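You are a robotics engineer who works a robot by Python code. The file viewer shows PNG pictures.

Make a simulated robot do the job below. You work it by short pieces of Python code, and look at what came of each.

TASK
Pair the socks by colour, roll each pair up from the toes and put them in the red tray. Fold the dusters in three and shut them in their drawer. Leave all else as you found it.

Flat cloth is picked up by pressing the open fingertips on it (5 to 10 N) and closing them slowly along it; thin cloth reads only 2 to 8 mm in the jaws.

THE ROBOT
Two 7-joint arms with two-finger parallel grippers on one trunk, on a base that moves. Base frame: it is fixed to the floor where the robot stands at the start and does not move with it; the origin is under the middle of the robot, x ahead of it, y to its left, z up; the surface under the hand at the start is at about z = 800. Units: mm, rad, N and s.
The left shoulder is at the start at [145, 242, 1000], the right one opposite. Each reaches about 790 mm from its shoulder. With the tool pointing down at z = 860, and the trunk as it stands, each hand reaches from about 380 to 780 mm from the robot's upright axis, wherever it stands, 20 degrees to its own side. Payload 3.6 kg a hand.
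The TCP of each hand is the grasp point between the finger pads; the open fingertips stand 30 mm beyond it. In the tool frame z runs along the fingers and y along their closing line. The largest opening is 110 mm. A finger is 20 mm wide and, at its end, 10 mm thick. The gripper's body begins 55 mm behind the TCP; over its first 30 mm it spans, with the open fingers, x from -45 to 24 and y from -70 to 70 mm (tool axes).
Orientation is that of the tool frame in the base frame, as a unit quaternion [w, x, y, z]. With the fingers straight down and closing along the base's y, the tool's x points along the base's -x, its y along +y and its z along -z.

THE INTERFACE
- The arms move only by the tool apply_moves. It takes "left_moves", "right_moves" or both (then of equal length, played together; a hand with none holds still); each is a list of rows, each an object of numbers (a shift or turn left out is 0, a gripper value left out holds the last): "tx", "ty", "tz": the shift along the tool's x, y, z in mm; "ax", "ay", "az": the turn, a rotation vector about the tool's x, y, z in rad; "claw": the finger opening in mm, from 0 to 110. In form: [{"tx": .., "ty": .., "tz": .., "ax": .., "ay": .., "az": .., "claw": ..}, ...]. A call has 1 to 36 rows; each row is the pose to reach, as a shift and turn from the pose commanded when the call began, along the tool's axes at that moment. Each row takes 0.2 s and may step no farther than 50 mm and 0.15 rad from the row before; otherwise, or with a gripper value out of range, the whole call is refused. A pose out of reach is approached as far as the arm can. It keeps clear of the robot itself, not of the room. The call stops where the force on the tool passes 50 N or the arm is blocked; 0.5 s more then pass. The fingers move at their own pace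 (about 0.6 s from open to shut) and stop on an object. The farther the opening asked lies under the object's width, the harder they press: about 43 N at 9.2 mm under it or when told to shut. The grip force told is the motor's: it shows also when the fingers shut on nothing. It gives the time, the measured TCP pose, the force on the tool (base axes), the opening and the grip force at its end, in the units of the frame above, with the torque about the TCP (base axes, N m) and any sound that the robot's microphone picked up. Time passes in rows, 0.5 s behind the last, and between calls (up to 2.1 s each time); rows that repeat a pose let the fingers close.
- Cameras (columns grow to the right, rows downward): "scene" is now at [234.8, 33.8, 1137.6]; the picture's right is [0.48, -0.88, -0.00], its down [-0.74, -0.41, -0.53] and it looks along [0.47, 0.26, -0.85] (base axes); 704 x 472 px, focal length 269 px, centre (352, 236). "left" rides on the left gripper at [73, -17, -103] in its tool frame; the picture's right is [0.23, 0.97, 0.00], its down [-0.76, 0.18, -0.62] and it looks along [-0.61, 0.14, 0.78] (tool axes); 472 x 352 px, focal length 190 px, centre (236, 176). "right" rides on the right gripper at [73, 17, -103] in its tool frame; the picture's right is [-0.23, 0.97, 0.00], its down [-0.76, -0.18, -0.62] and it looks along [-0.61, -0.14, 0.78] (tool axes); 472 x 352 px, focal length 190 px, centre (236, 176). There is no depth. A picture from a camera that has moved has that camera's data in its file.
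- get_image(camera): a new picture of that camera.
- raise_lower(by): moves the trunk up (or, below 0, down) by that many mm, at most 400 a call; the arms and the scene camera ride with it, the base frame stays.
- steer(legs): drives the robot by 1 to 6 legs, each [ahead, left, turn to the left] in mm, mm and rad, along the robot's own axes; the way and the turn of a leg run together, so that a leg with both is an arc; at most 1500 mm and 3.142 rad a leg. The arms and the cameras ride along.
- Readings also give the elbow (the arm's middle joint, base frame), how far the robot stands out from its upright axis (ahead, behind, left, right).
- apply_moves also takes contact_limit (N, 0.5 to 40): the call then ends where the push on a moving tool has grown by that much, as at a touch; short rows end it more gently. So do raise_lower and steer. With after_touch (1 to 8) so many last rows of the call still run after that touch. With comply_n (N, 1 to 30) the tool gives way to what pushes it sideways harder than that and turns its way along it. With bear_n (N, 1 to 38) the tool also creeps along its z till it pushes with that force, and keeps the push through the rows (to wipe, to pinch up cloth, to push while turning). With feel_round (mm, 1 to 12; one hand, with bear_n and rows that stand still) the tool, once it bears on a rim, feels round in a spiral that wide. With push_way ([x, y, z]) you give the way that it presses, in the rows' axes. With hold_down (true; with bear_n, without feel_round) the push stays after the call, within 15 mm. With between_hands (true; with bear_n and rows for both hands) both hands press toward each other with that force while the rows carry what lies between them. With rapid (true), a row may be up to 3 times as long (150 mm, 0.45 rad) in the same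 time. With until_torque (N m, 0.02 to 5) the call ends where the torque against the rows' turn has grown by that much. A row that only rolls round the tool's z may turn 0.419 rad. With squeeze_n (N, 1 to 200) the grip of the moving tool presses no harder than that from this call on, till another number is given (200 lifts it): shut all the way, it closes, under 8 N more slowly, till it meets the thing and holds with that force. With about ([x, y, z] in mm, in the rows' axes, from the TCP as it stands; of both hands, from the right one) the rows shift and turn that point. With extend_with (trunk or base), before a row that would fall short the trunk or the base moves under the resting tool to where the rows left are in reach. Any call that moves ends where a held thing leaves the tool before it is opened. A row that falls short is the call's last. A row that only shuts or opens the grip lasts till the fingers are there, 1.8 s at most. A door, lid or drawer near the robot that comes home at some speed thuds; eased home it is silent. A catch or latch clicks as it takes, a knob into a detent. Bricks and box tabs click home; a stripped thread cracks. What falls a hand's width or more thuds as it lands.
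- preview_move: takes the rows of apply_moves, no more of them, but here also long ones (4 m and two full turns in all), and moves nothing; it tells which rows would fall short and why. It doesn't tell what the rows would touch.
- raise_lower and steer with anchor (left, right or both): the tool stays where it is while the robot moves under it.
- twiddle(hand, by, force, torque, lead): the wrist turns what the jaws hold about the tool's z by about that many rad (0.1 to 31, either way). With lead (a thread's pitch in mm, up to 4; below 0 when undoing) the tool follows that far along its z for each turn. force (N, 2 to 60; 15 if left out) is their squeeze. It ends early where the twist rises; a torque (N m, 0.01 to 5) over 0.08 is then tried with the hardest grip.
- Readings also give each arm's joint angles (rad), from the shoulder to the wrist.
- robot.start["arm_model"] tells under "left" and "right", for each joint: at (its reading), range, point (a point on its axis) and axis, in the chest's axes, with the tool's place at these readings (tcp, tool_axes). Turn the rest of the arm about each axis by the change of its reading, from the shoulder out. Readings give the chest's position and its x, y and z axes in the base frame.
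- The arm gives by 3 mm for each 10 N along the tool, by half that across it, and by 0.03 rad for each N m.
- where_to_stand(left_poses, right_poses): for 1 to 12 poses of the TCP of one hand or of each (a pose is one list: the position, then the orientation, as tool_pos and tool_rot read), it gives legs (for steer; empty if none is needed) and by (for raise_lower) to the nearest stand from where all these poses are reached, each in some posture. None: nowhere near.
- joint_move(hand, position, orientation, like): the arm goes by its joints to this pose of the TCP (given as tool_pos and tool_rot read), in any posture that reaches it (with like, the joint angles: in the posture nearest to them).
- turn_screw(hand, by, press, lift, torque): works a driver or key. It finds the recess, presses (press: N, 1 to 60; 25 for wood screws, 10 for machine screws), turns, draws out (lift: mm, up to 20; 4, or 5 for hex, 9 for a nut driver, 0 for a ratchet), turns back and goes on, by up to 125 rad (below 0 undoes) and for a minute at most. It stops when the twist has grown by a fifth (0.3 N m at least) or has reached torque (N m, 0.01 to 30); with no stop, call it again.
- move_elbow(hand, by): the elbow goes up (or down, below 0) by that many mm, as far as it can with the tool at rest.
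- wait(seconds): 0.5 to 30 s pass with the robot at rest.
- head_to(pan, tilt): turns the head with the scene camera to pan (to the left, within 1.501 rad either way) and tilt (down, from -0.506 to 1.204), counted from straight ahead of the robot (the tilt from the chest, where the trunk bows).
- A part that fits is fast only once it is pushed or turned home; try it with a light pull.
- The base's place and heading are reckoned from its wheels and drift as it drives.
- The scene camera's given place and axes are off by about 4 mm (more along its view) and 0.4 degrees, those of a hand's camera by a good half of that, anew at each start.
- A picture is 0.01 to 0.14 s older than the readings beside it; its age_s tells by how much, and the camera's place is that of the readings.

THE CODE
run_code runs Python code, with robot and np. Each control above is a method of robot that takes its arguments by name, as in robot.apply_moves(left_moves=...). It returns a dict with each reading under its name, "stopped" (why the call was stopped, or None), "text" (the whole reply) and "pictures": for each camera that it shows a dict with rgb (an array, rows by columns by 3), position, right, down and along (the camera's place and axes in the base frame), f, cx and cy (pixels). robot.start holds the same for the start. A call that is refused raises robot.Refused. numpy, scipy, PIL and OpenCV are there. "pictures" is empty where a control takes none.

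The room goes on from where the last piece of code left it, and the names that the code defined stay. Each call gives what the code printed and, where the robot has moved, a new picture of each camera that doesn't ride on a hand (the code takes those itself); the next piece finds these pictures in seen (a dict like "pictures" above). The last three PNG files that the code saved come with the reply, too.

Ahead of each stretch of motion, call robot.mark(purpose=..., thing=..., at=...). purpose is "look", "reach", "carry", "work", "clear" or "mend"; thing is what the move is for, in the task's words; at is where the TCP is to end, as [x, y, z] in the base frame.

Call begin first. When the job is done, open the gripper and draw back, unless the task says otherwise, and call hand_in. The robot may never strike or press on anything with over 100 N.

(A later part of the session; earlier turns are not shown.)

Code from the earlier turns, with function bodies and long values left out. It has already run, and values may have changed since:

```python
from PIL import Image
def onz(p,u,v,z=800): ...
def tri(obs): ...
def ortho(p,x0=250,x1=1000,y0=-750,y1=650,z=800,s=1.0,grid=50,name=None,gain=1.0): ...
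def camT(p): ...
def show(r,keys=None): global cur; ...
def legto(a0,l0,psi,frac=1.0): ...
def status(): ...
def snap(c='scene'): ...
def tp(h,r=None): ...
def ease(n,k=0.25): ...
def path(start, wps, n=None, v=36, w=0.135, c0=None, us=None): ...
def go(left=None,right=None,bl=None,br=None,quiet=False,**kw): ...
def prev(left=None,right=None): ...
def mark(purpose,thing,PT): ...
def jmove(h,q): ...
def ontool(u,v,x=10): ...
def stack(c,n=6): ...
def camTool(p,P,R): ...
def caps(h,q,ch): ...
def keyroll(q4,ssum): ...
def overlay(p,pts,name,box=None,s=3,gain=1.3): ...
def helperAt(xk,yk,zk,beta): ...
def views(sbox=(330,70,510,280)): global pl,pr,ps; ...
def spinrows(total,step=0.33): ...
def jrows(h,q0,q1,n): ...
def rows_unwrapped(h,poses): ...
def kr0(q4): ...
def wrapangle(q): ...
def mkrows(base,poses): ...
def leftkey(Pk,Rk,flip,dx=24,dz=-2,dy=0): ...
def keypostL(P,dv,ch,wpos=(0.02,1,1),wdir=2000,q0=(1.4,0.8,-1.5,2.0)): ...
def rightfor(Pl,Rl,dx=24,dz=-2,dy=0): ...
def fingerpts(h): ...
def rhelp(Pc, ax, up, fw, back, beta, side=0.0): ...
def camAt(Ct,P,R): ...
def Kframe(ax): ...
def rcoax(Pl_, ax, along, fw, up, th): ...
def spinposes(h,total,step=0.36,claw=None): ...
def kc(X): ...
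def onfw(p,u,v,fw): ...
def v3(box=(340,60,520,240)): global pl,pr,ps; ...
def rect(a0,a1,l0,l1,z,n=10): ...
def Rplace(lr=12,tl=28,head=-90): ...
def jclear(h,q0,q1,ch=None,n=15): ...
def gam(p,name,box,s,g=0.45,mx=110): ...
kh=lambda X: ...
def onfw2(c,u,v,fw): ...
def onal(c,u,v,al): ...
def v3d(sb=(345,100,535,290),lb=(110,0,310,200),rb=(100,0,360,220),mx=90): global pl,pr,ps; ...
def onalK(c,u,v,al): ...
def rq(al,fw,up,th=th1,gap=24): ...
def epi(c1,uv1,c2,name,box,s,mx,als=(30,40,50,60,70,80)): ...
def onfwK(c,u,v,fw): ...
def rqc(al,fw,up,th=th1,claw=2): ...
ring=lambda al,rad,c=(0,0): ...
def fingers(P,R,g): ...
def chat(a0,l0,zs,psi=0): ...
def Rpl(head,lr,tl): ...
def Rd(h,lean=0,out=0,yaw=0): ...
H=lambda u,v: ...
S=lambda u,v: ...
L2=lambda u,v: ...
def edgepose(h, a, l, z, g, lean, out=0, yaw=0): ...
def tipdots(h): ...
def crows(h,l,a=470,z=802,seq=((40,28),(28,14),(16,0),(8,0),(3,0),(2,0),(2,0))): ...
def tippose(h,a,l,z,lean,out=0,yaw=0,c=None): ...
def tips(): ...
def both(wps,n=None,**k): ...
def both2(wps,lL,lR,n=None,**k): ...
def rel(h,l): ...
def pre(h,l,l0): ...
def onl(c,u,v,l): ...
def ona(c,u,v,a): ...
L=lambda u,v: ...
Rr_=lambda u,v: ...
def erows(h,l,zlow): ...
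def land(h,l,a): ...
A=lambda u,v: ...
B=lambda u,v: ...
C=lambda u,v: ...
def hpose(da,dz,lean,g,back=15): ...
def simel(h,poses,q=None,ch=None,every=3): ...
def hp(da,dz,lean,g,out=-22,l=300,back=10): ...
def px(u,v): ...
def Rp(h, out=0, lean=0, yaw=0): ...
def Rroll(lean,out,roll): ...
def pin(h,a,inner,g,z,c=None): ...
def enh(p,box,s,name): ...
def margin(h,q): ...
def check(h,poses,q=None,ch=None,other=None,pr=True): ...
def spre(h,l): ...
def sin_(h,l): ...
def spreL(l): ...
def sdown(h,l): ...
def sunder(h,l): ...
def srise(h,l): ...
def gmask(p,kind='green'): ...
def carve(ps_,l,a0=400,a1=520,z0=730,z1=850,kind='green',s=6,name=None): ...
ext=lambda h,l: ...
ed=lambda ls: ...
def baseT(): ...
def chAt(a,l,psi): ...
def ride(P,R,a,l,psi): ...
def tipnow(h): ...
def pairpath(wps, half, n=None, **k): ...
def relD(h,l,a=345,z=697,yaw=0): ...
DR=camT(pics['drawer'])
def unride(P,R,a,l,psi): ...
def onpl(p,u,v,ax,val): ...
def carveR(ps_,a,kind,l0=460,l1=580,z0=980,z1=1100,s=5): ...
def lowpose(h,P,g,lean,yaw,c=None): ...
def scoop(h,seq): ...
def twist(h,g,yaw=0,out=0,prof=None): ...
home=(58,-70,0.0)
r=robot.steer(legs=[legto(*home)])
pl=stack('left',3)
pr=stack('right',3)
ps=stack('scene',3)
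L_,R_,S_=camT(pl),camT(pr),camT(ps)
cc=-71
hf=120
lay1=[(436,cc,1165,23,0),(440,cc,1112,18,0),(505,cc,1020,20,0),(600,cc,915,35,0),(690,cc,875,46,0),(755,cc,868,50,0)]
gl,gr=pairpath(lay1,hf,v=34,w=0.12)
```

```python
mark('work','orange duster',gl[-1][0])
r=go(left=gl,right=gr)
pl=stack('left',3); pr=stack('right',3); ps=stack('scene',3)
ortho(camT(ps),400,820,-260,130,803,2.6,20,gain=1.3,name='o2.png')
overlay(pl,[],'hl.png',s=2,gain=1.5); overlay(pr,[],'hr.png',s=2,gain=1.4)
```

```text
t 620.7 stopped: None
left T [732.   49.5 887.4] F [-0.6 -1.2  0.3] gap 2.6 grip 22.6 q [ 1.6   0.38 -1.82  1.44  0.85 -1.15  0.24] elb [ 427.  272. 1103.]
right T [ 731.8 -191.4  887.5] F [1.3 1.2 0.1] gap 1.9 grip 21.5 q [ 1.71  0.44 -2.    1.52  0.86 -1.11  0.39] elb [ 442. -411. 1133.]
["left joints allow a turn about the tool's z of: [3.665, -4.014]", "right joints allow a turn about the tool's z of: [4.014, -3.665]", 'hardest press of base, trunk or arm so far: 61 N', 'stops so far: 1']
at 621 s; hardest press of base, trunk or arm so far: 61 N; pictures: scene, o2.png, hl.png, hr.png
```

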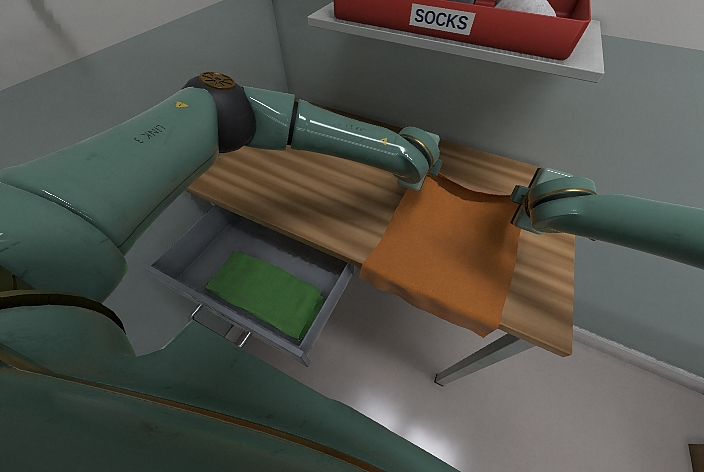

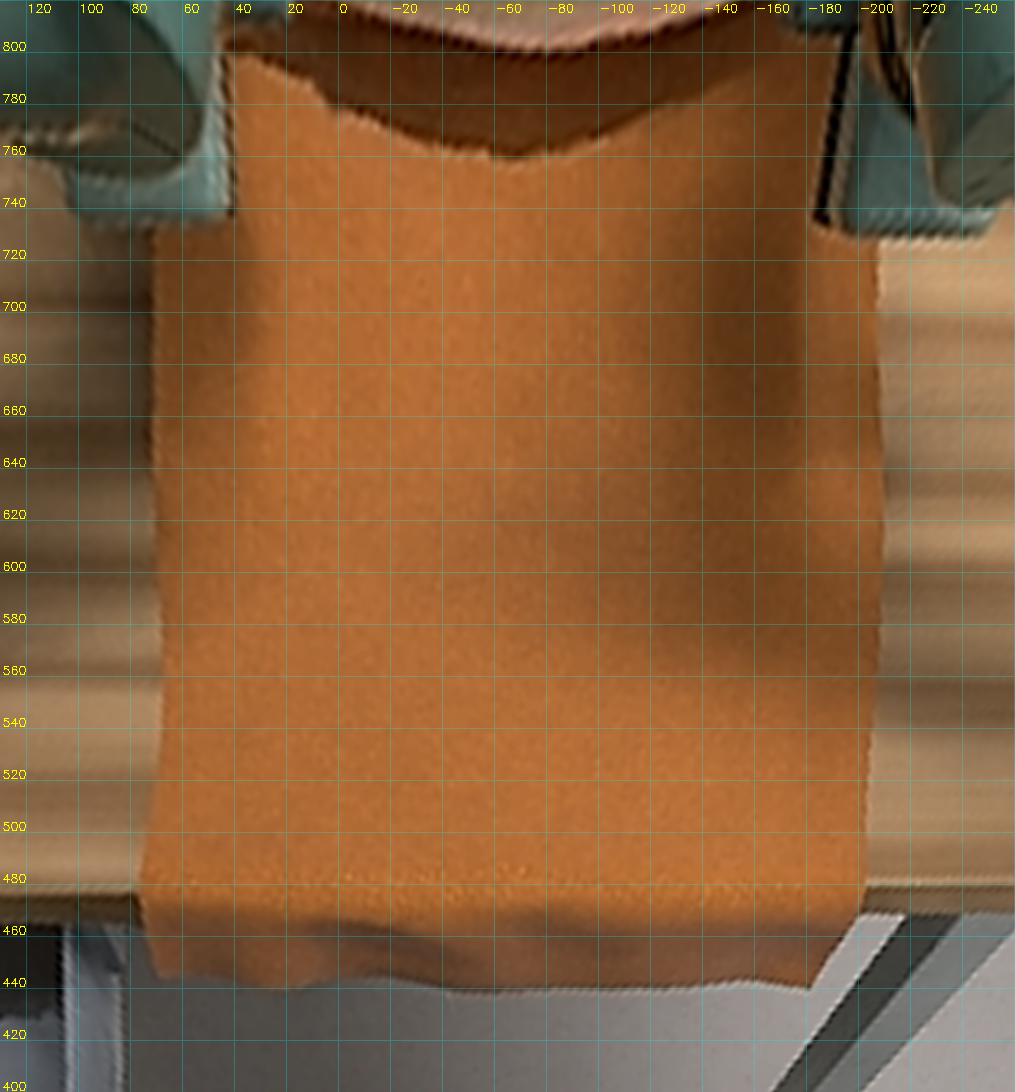

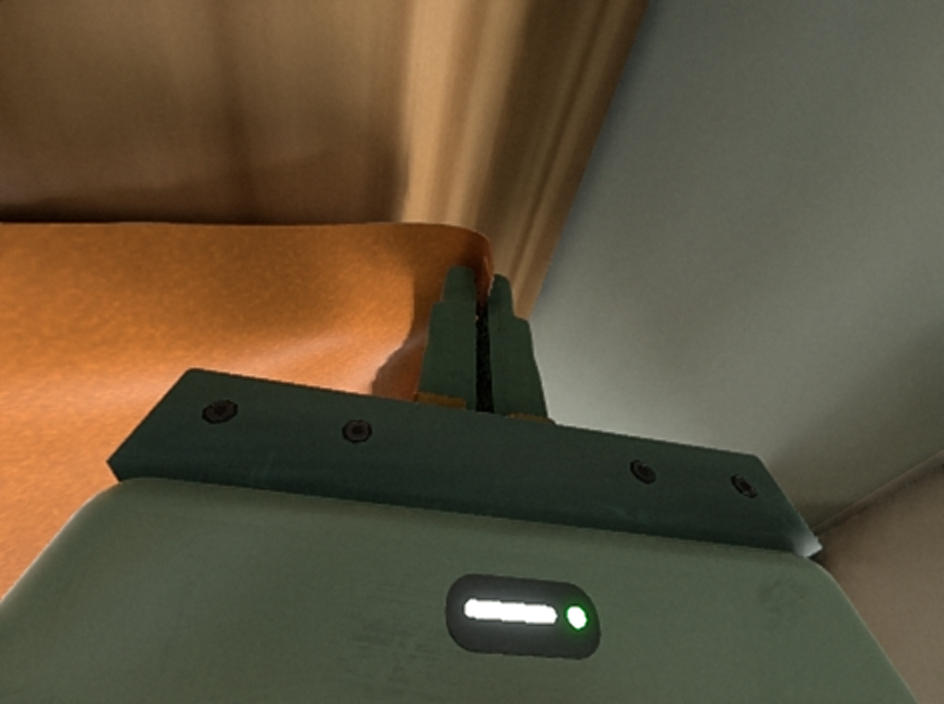

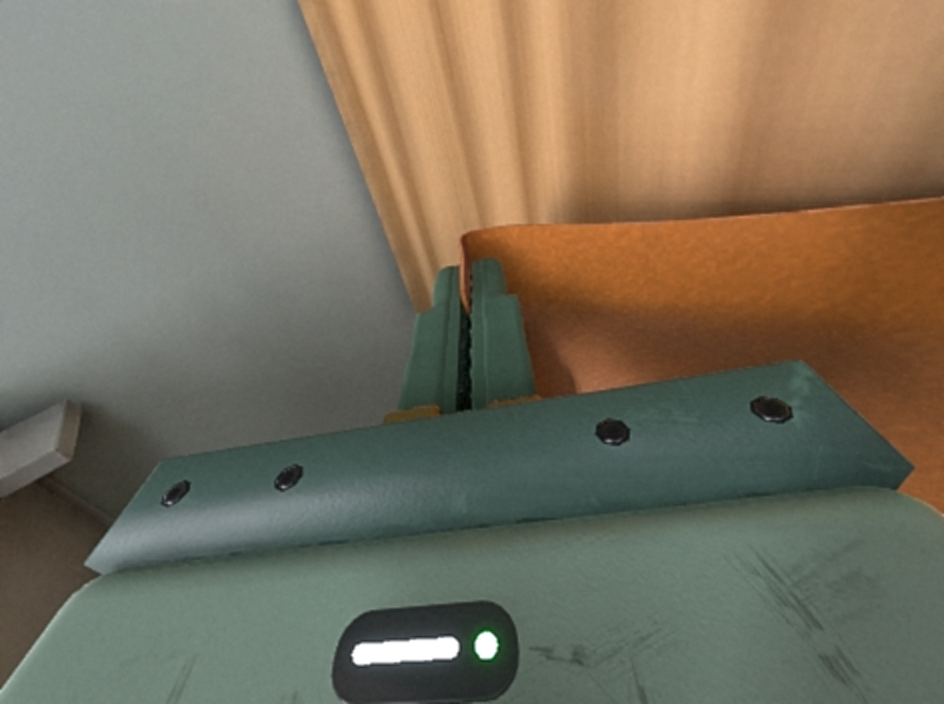

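```python
a1,b1=pairpath([(793,cc,866,50,0)],hf,n=3)
fold1=[(793,cc,866,50,0),(745,cc,892,48,0),(690,cc,899,46,0),(641,cc,872,45,0),(612,cc,826,45,0),(602,cc,817,45,0)]
gl,gr=pairpath(fold1,hf,v=26,w=0.12)
# keep the far turning point exact
i=int(np.argmax([x[0][0] for x in gl])); gl[i]=a1[-1]; gr[i]=b1[-1]; gl.insert(i,a1[-1]); gr.insert(i,b1[-1])
c=check('left',gl); c2=check('right',gr); t=prev(left=gl,right=gr)
print([ (x[0]+30*x[1][:,2]).round().tolist() for x in gr])
assert c[1]<1 and c2[1]<1 and 'every row' in t
mark('work','orange duster',gl[-1][0])
r=go(left=gl,right=gr)
pl=stack('left',3); pr=stack('right',3); ps=stack('scene',3)
ortho(camT(ps),400,760,-260,130,805,2.6,20,gain=1.3,name='o2.png')
a=ortho(camT(pl),520,760,0,120,806,4,20,gain=1.6); b=ortho(camT(pr),520,760,-260,-140,806,4,20,gain=1.5)
Image.fromarray(np.hstack([a,b])).save('o.png')
```

```text
chk left 17 err 0.0 jmargin (0.55, 4) q2min 0.3 swivel (6, 10, 6) {'table': 29, 'dsideR': 75} [ 1.51  0.53 -1.91  1.96  0.81 -1.54  0.65]
chk right 17 err 0.0 jmargin (0.48, 3) q2min 0.36 swivel (16, 20, 16) {'table': 29} [ 1.64  0.56 -2.09  2.02  0.82 -1.5   0.8 ]
preview: every row is in reach
[[765.0, -191.0, 867.0], [780.0, -191.0, 866.0], [793.0, -191.0, 866.0], [793.0, -191.0, 866.0], [787.0, -191.0, 870.0], [766.0, -191.0, 883.0], [743.0, -191.0, 892.0], [723.0, -191.0, 896.0], [702.0, -191.0, 899.0], [682.0, -191.0, 898.0], [663.0, -191.0, 889.0], [645.0, -191.0, 876.0], [633.0, -191.0, 861.0], [623.0, -191.0, 843.0], [614.0, -191.0, 829.0], [607.0, -191.0, 821.0], [602.0, -191.0, 817.0]]
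t 624.5 stopped: None
left T [581.1  48.8 837.7] F [-0.5 -1.1  0.3] gap 2.6 grip 22.7 q [ 1.49  0.53 -1.91  1.96  0.8  -1.55  0.65] elb [ 402.  316. 1075.]
right T [ 580.7 -191.7  838.3] F [ 0.9  1.1 -0.3] gap 1.9 grip 21.9 q [ 1.63  0.56 -2.08  2.02  0.82 -1.51  0.78] elb [ 425. -446. 1110.]
["left joints allow a turn about the tool's z of: [4.189, -3.84]", "right joints allow a turn about the tool's z of: [3.84, -4.189]", 'hardest press of base, trunk or arm so far: 61 N', 'stops so far: 1']
at 625 s; hardest press of base, trunk or arm so far: 61 N; pictures: scene, o2.png, o.png
```

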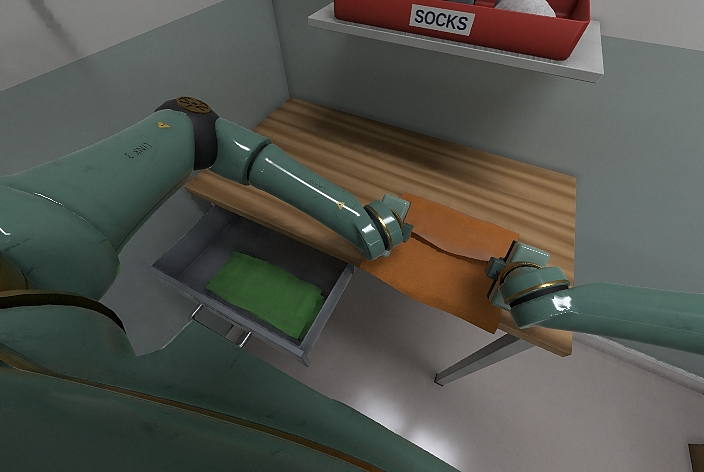

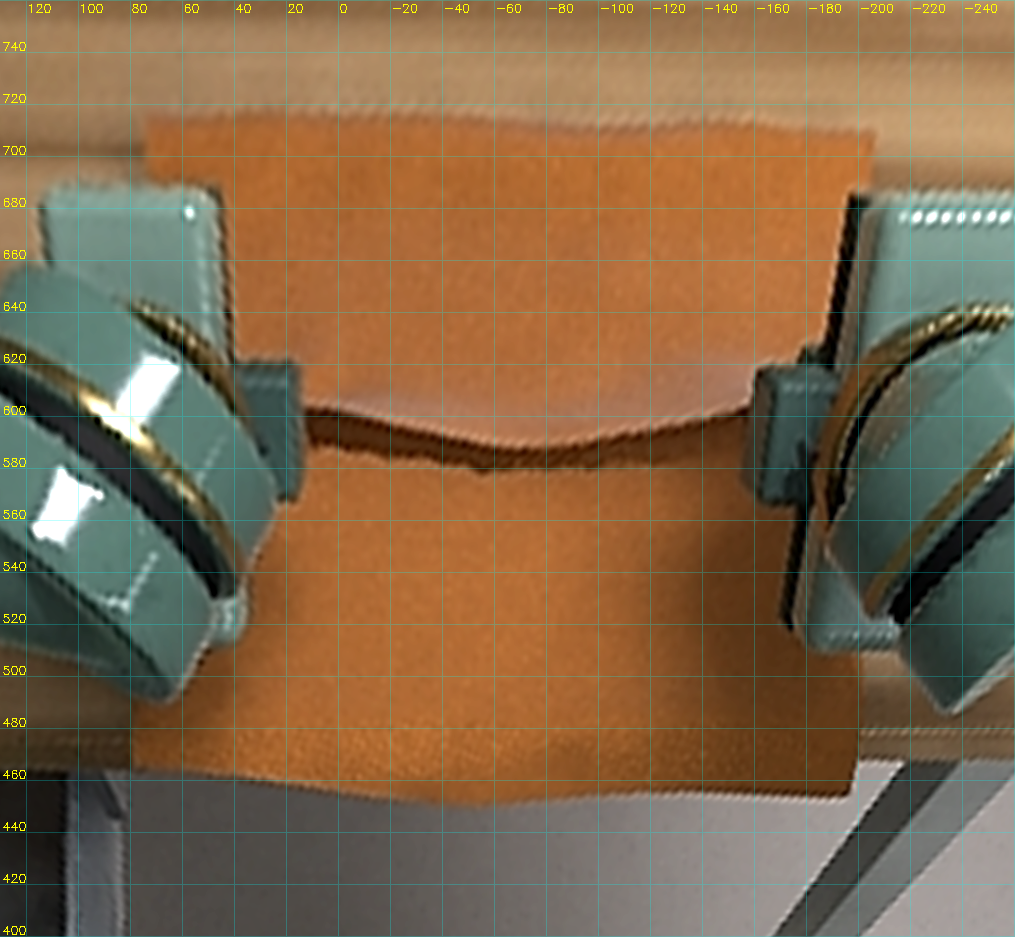

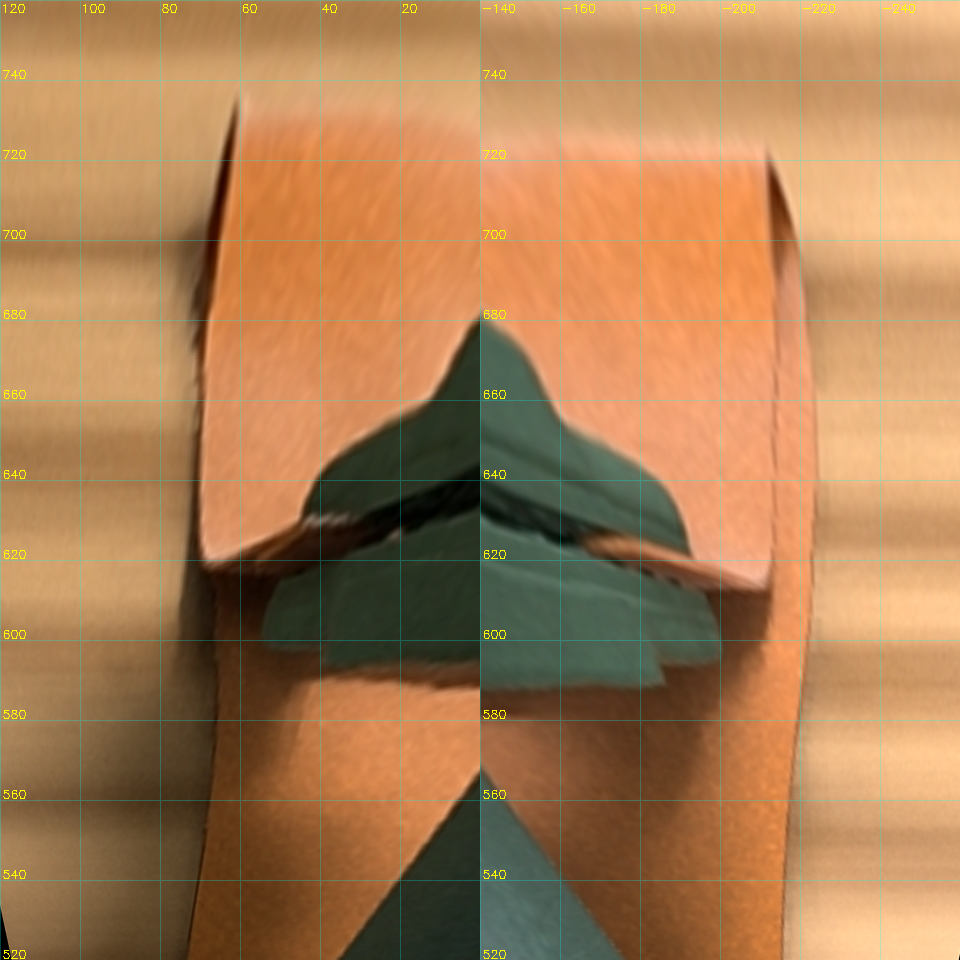

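```python
l1,l2=41.5,-198.5
gl=[tippose('left',603,45,817.5,45),tippose('left',603,l1,817,45)]+rel('left',l1)+[edgepose('left',535,50,831,34,42),edgepose('left',508,56,822,38,40),edgepose('left',502,57,814,40,40)]
gr=[tippose('right',603,-195,817.5,45),tippose('right',603,l2,817,45)]+rel('right',l2)+[edgepose('right',535,-196,834,36,42),edgepose('right',505,-194,836,44,41),edgepose('right',490,-192,836,50,40)]
c=check('left',gl); c2=check('right',gr); t=prev(left=gl,right=gr)
assert c[1]<1 and c2[1]<1 and 'every row' in t
mark('clear','orange duster',gl[-1][0])
r=go(left=gl,right=gr,squeeze_n=200)
pl=stack('left',3); pr=stack('right',3); ps=stack('scene',3)
ortho(camT(ps),400,760,-260,130,805,2.6,20,gain=1.3,name='o2.png')
a=ortho(camT(pl),440,680,0,120,803,4,20,gain=1.6); b=ortho(camT(pr),440,680,-260,-140,803,4,20,gain=1.5)
Image.fromarray(np.hstack([a,b])).save('o.png')
```

```text
chk left 10 err 0.0 jmargin (0.27, 4) q2min 0.51 swivel (3, 6, 3) {'table': 29, 'dsideR': 72} [ 1.48  0.6  -1.91  2.25  0.95 -1.79  0.82]
chk right 10 err 0.0 jmargin (0.16, 4) q2min 0.57 swivel (12, 16, 12) {'table': 29} [ 1.68  0.6  -2.06  2.36  1.05 -1.82  1.  ]
preview: every row is in reach
t 627.2 stopped: None
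left T [497.6  57.2 849.8] F [ 0.2 -0.5  0.2] gap 40.5 grip 0.0 q [ 1.48  0.6  -1.92  2.25  0.94 -1.79  0.82] elb [ 390.  336. 1075.]
right T [ 489.7 -192.9  875.4] F [ 0.8  1.1 -0.4] gap 49.9 grip 0.0 q [ 1.68  0.61 -2.06  2.37  1.03 -1.82  1.  ] elb [ 420. -459. 1123.]
["left joints allow a turn about the tool's z of: [4.189, -3.665]", "right joints allow a turn about the tool's z of: [3.491, -4.363]", 'hardest press of base, trunk or arm so far: 61 N', 'stops so far: 1']
at 627 s; hardest press of base, trunk or arm so far: 61 N; pictures: scene, o2.png, o.png
```

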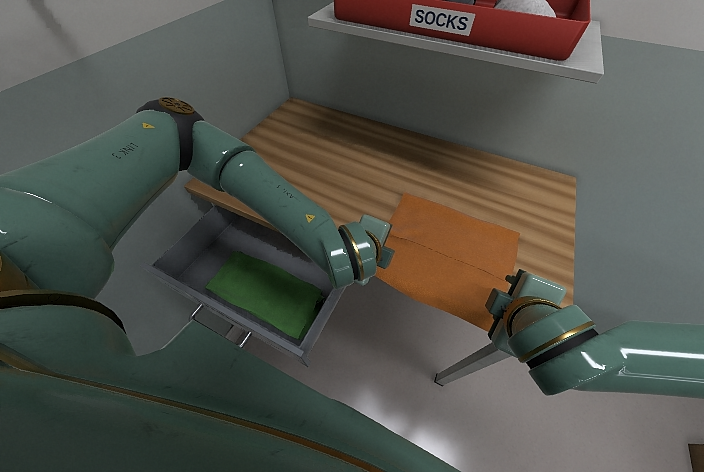

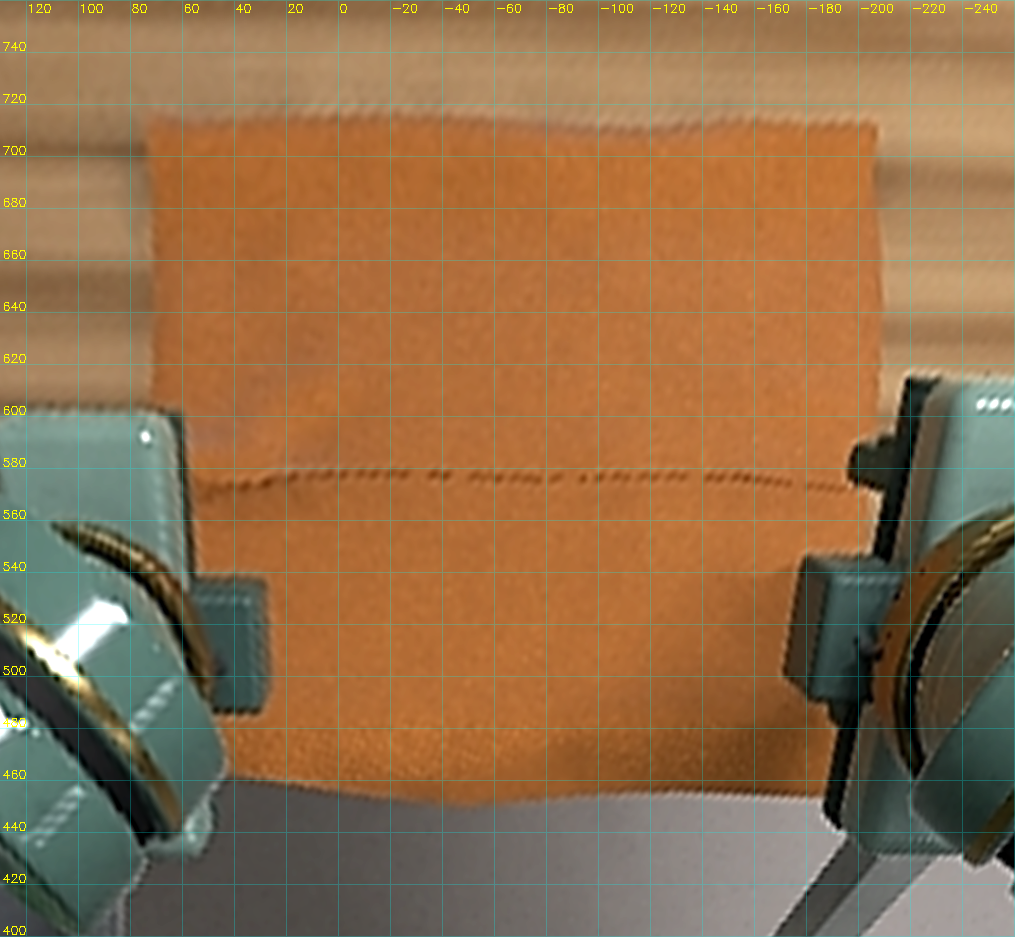

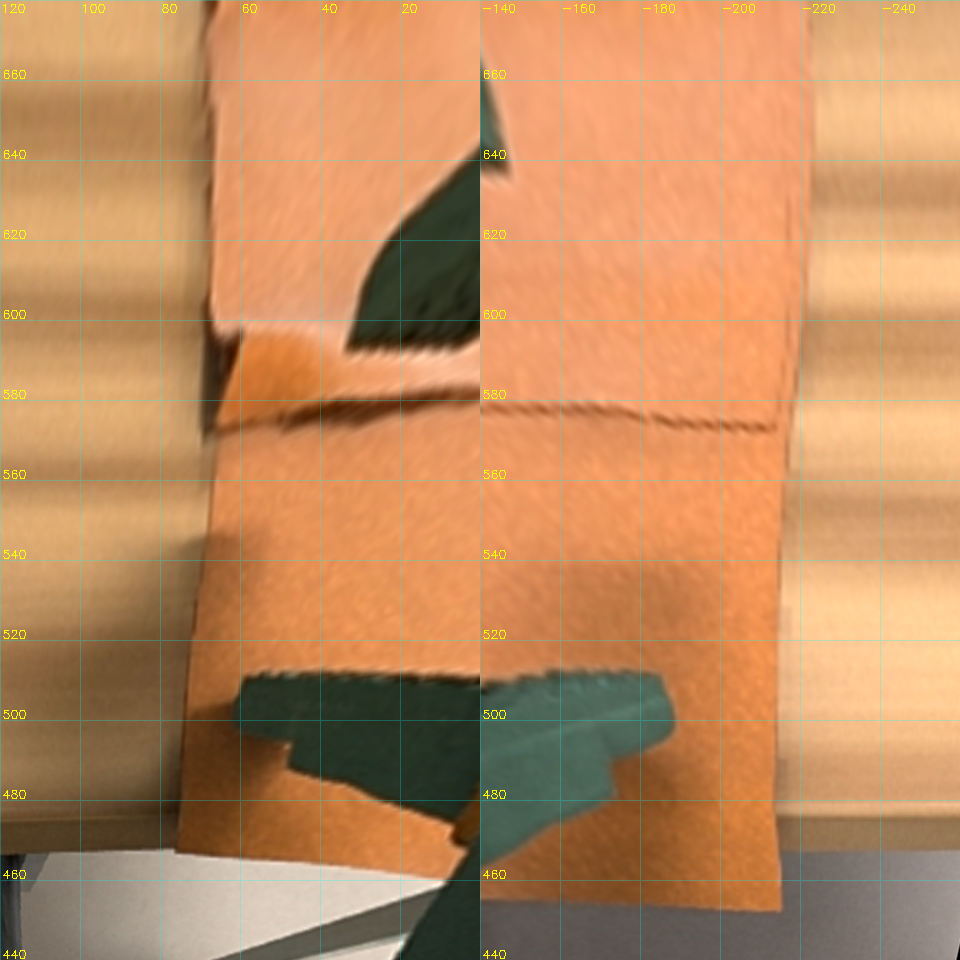

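```python
P0,R0=tp('left')
dn=[(P0+[0,0,-z],R0,None) for z in (4,8,12)]
at=[(P0+[a,0,-12+z],R0,None) for a,z in [(-6,0),(-13,0),(-14,7),(-20,20)]]
t=prev(left=dn+at)
mark('work','orange duster',at[-1][0])
r=go(left=dn+at,contact_limit=2.5,after_touch=4)
pl=stack('left',3)
a=ortho(camT(pl),430,680,0,120,803,4,20,gain=1.6,name='o.png')
```

```text
preview: every row is in reach
t 629.4 stopped: None
left T [477.4  56.6 866.4] F [-0.1 -1.1 -0.1] gap 40.5 grip 0.1 q [ 1.48  0.61 -1.9   2.34  1.01 -1.91  0.89] elb [ 390.  338. 1076.]
right T [ 489.7 -193.   875.4] F [ 1.5  1.2 -0.4] gap 49.9 grip 0.0 q [ 1.68  0.61 -2.06  2.37  1.03 -1.82  1.  ] elb [ 420. -459. 1123.]
["left joints allow a turn about the tool's z of: [4.363, -3.665]", 'a touch in row 3; it went on from row 4', 'hardest press of base, trunk or arm so far: 61 N', 'stops so far: 1']
at 630 s; hardest press of base, trunk or arm so far: 61 N; pictures: scene, o.png
```

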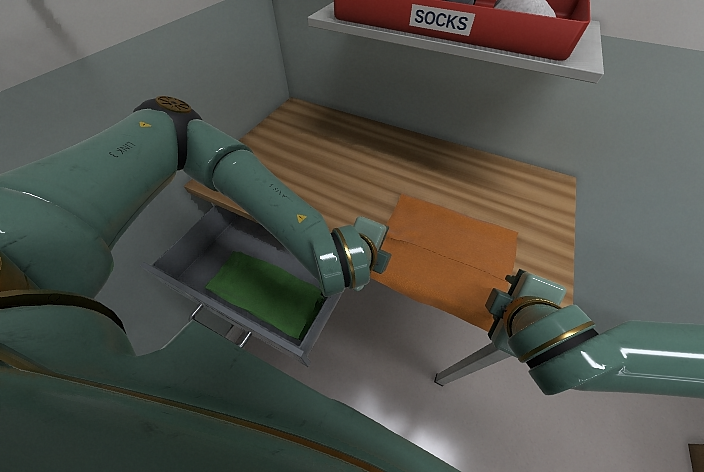

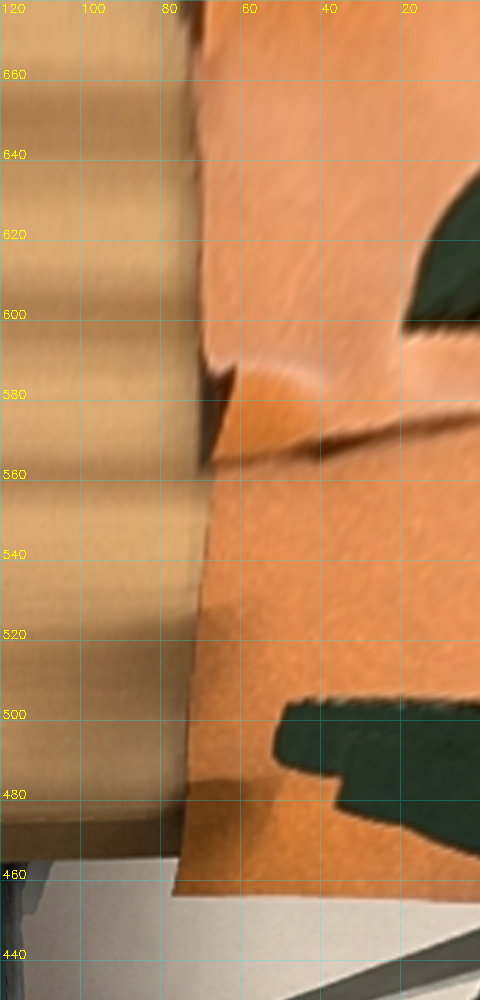

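```python
gL,gR=58,-197
def dn2(h,l): return [edgepose(h,456,l,826,54,39),edgepose(h,441,l,806,62,38),edgepose(h,441,l,777,70,38)]
gl=path(tp('left'),dn2('left',gL),c0=40,v=24); gr=path(tp('right'),dn2('right',gR),c0=50,n=len(gl))
und=lambda h,l:[edgepose(h,452,l,774,68,39),edgepose(h,466,l,774,66,40)]
gl+=und('left',gL); gr+=und('right',gR)
c=check('left',gl); c2=check('right',gr); t=prev(left=gl,right=gr)
assert c[1]<1 and c2[1]<1 and 'every row' in t
mark('reach','orange duster',gl[-1][0])
r=go(left=gl,right=gr)
pl=stack('left',3); pr=stack('right',3)
overlay(pl,[[475.5,l,z] for l in (85,100) for z in (802,780)],'hl.png',box=(150,40,350,220),s=4,gain=1.7); overlay(pr,[[475.5,l,z] for l in (-225,-245) for z in (802,780)],'hr.png',box=(120,40,320,220),s=4,gain=1.5)
```

```text
chk left 6 err 0.0 jmargin (0.12, 4) q2min 0.59 swivel (0, 2, 2) {'table': 67, 'towel': 78, 'dsideR': 42} [ 1.4   0.59 -1.98  2.25  0.84 -1.83  0.89]
chk right 6 err 0.0 jmargin (0.08, 4) q2min 0.57 swivel (10, 12, 12) {'table': 67} [ 1.55  0.57 -2.16  2.29  0.86 -1.8   1.06]
preview: every row is in reach
t 631.3 stopped: None
left T [472.6  58.4 818.4] F [-0.4 -1.2  0.2] gap 65.4 grip 0.0 q [ 1.4   0.59 -1.98  2.25  0.85 -1.82  0.9 ] elb [ 385.  332. 1053.]
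right T [ 471.9 -197.   818.4] F [ 0.8  1.3 -0.1] gap 65.9 grip 0.1 q [ 1.55  0.58 -2.16  2.3   0.86 -1.8   1.07] elb [ 417. -451. 1086.]
["left joints allow a turn about the tool's z of: [4.363, -3.665]", "right joints allow a turn about the tool's z of: [3.665, -4.363]", 'hardest press of base, trunk or arm so far: 61 N', 'stops so far: 1']
at 631 s; hardest press of base, trunk or arm so far: 61 N; pictures: scene, hl.png, hr.png
```

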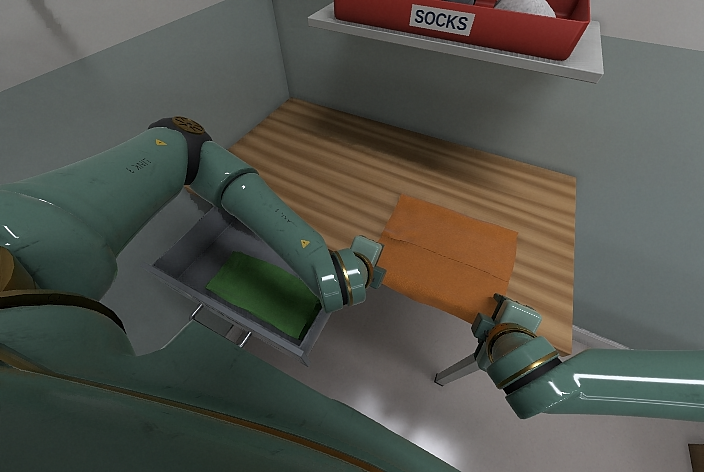

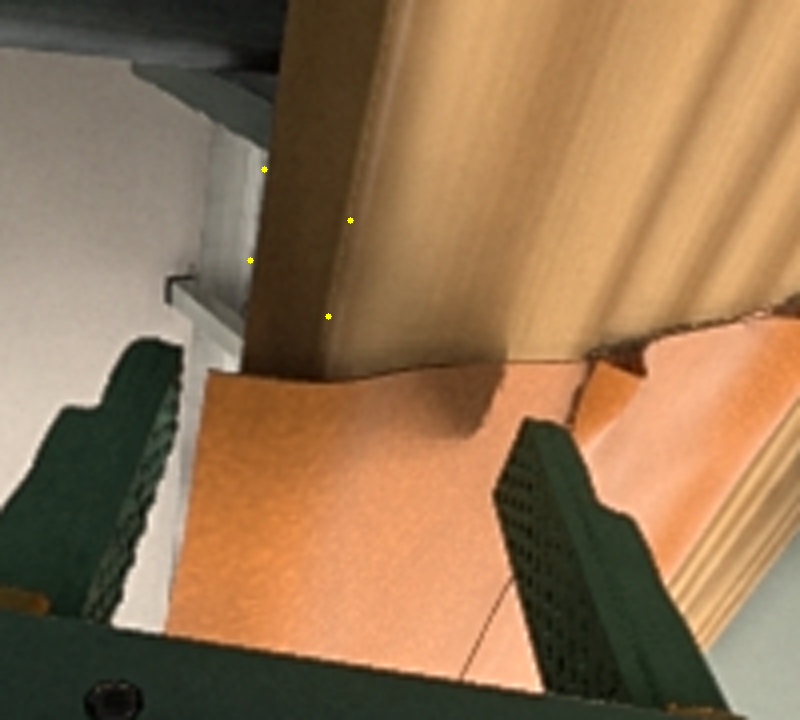

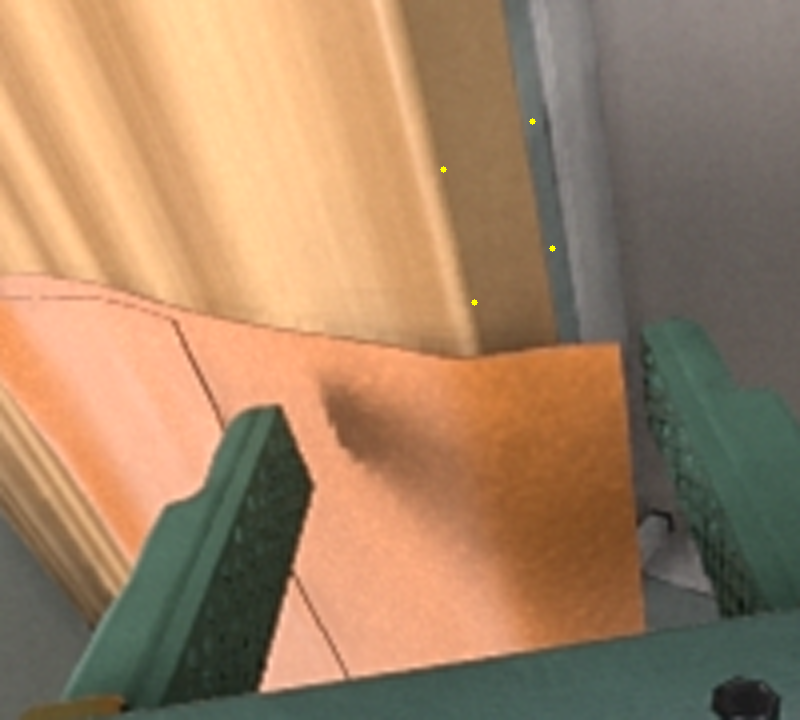

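```python
for p_,u,v,l in [(pl,150+208/4,40+370/4,76),(pr,120+620/4,40+345/4,-215)]:
    hT=camT(p_); print(hT['position'].round(),[onpl(hT,u,v,2,z).round(1) for z in (780,785,790,795,800)])
Image.fromarray(np.hstack([carve([pl,ps],58,430,500,760,830,'orange',8),carve([pr,ps],-190,430,500,760,830,'orange',8)])).save('c.png')
```

```text
[394. 132. 887.] [array([469.7,  64.7, 780. ]), array([466.2,  67.8, 785. ]), array([462.6,  70.9, 790. ]), array([459.1,  74.1, 795. ]), array([455.5,  77.2, 800. ])]
[ 393. -270.  887.] [array([ 464.1, -208. ,  780. ]), array([ 460.8, -210.9,  785. ]), array([ 457.4, -213.8,  790. ]), array([ 454.1, -216.6,  795. ]), array([ 450.8, -219.5,  800. ])]
at 631 s; hardest press of base, trunk or arm so far: 61 N; pictures: c.png
```

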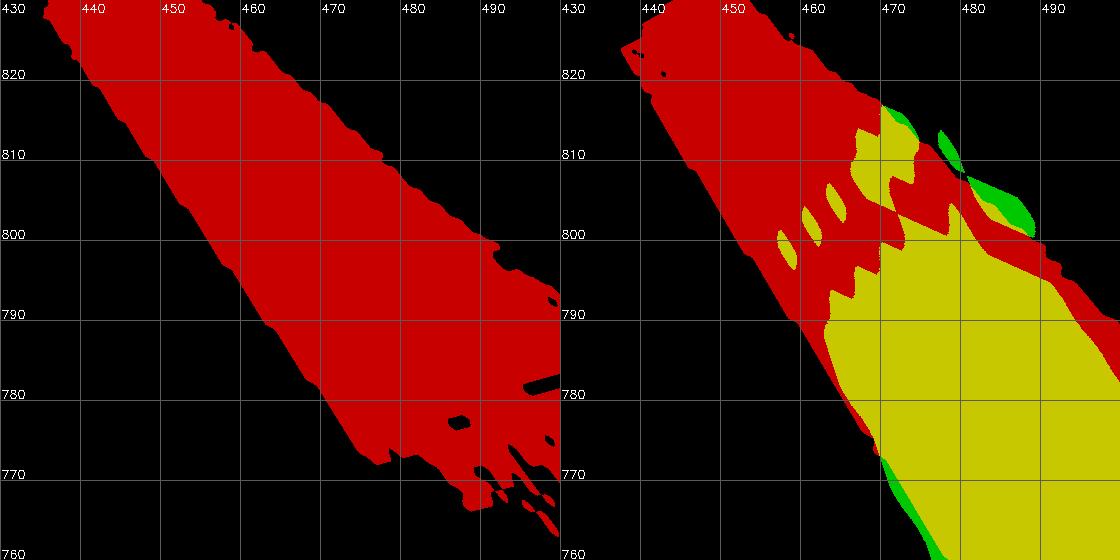

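```python
rs=lambda h,l:[edgepose(h,a,l,z,g,40)[:2]+(c,) for a,z,g,c in [(468,782,58,54),(469,792,46,40),(470,800,34,28),(470,803,22,16),(470,804,11,6),(470,804.5,3,0),(470,804.5,2,0)]]
gl=rs('left',gL); gr=rs('right',gR)
t=prev(left=gl,right=gr); assert 'every row' in t
mark('reach','orange duster',gl[-1][0])
r=go(left=gl,right=gr)
pl=stack('left',3); pr=stack('right',3); ps=stack('scene',3)
overlay(pl,[],'hl.png',box=(150,40,350,220),s=4,gain=1.7); overlay(pr,[],'hr.png',box=(120,40,320,220),s=4,gain=1.5)
ortho(camT(ps),400,760,-260,130,805,2.6,20,gain=1.3,name='o2.png');
```

```text
preview: every row is in reach
t 633.0 stopped: None
left T [452.   57.6 827.5] F [-0.3 -0.6  0.3] gap 1.8 grip 42.8 q [ 1.38  0.59 -1.98  2.33  0.88 -1.94  0.97] elb [ 382.  332. 1047.]
right T [ 451.8 -196.4  828.4] F [2.6 1.3 2.4] gap 2.1 grip 43.0 q [ 1.53  0.58 -2.15  2.37  0.9  -1.92  1.14] elb [ 415. -452. 1080.]
["left joints allow a turn about the tool's z of: [4.363, -3.665]", "right joints allow a turn about the tool's z of: [3.665, -4.538]", 'hardest press of base, trunk or arm so far: 61 N', 'stops so far: 1']
at 633 s; hardest press of base, trunk or arm so far: 61 N; pictures: scene, hl.png, hr.png, o2.png
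```

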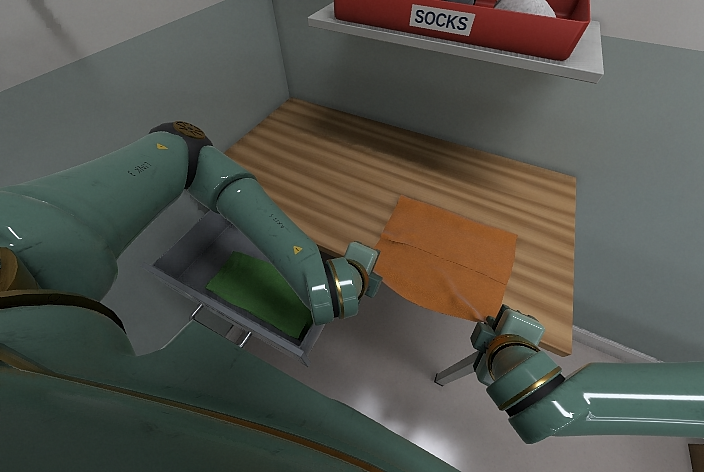

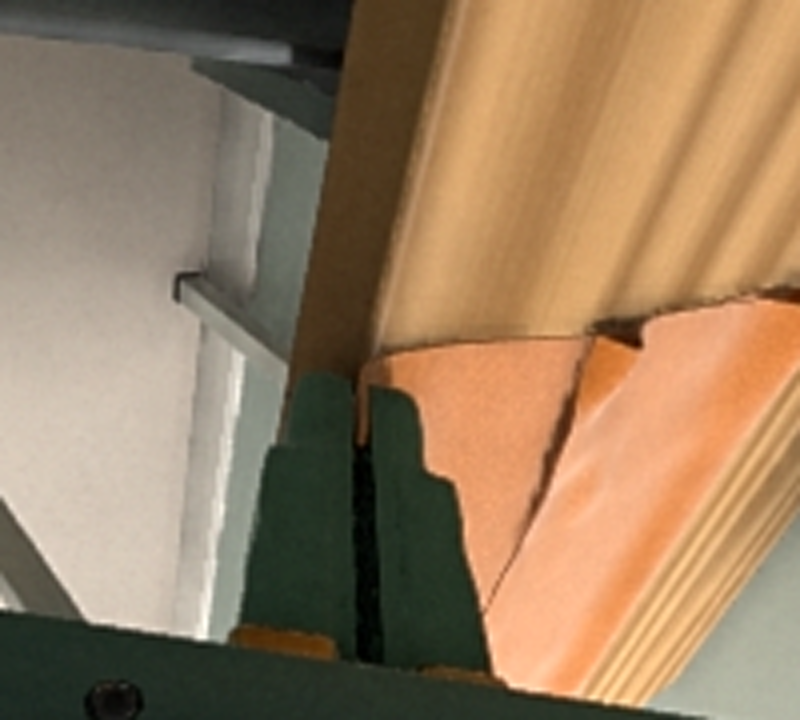

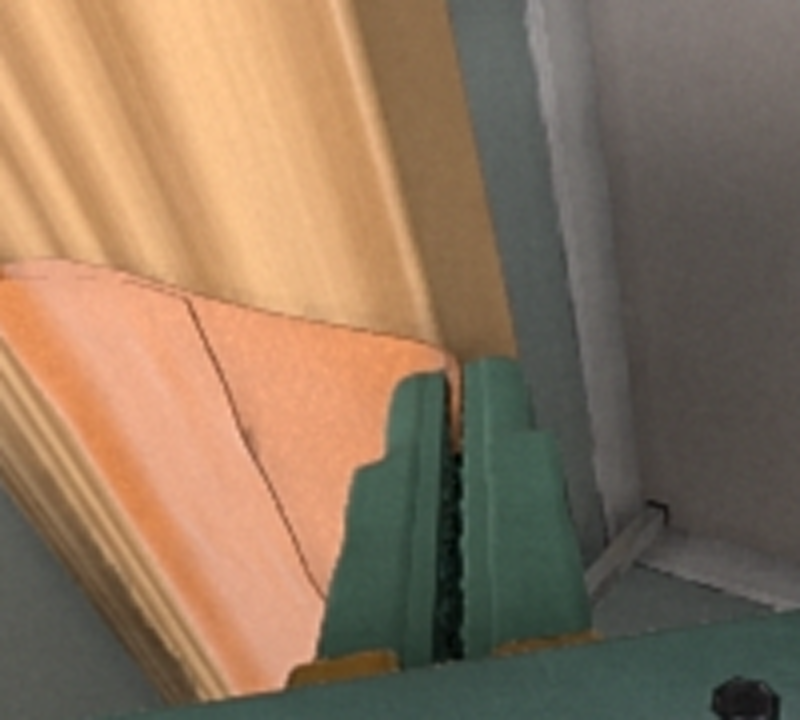

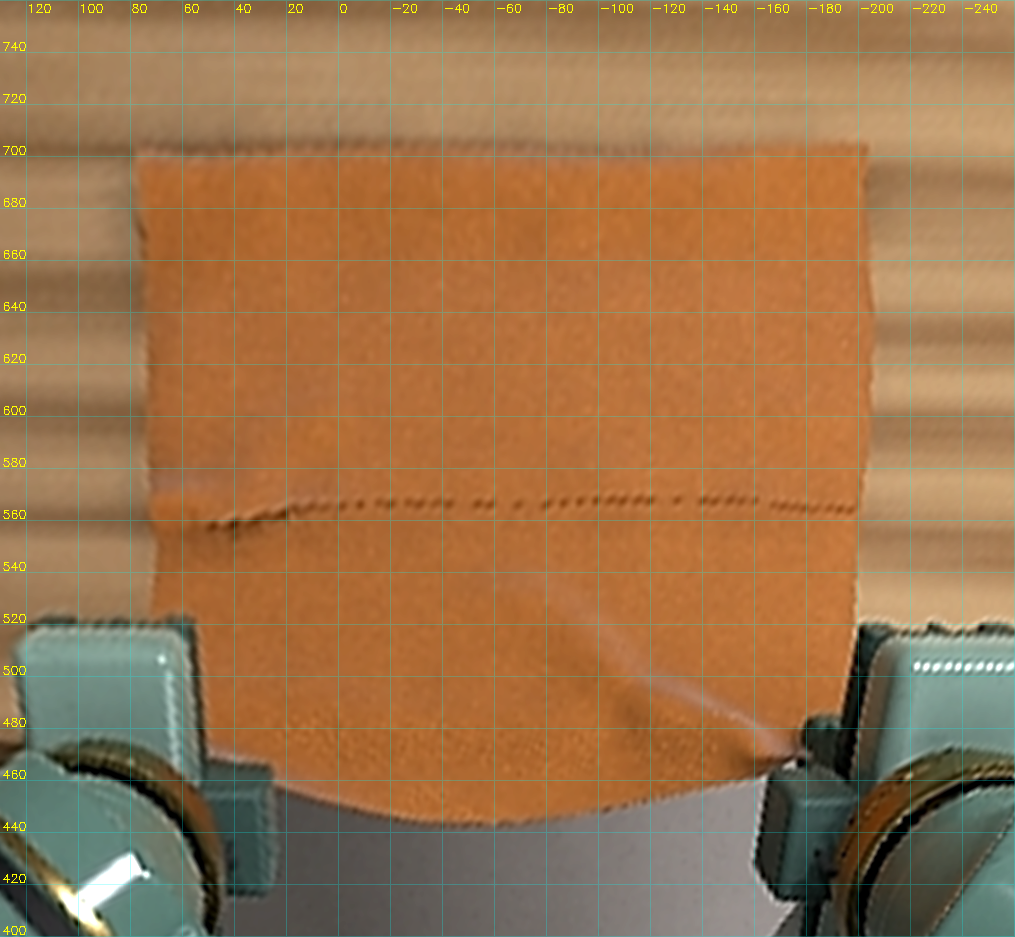

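```python
st2=(-62,-70,0.0)
mark('work','orange duster',ride(*tp('left'),*st2)[0])
r=robot.steer(legs=[legto(*st2)]); show(r); status()
print(tipnow('left').round(1),tipnow('right').round(1))
pl=stack('left',3); pr=stack('right',3); ps=stack('scene',3)
overlay(pl,[[475.5,l,z] for l in (105,125) for z in (802,780)],'hl.png',s=2,gain=1.7); overlay(pr,[[475.5,l,z] for l in (-235,-265) for z in (802,780)],'hr.png',s=2,gain=1.5)
ortho(camT(ps),320,640,-260,130,805,2.6,20,gain=1.3,name='o2.png');
```

```text
t 634.8 stopped: None
left T [333.9  44.9 827.2] F [ 0.1 -0.8 -0.1] gap 1.8 grip 42.6 q [ 1.38  0.59 -1.98  2.33  0.88 -1.94  0.97] elb [ 272.  321. 1047.]
right T [ 325.9 -209.6  827.3] F [ 0.9  0.9 -0.4] gap 1.9 grip 43.5 q [ 1.53  0.58 -2.15  2.37  0.9  -1.92  1.13] elb [ 282. -464. 1080.]
['hardest press of base, trunk or arm so far: 61 N', 'stops so far: 1']
left swivel 0 {'shelf': 418, 'tray': 432, 'brL': 526, 'brR': 550, 'wallL': 216, 'wallB': 632, 'table': 167, 'towel': 94, 'rail': 164, 'drawer': 68, 'handle': 197, 'dsideR': 58, 'dsideL': 267}
right swivel 9 {'shelf': 445, 'tray': 468, 'brL': 712, 'brR': 534, 'wallL': 748, 'wallB': 640, 'table': 174, 'towel': 630, 'rail': 669, 'drawer': 264, 'handle': 415, 'dsideR': 274, 'dsideL': 658}
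gap 135 base [-62. -74.   0.] -0.006
[353.2  44.4 804.2] [ 345.2 -210.1  804.3]
at 635 s; hardest press of base, trunk or arm so far: 61 N; pictures: scene, hl.png, hr.png, o2.png
```

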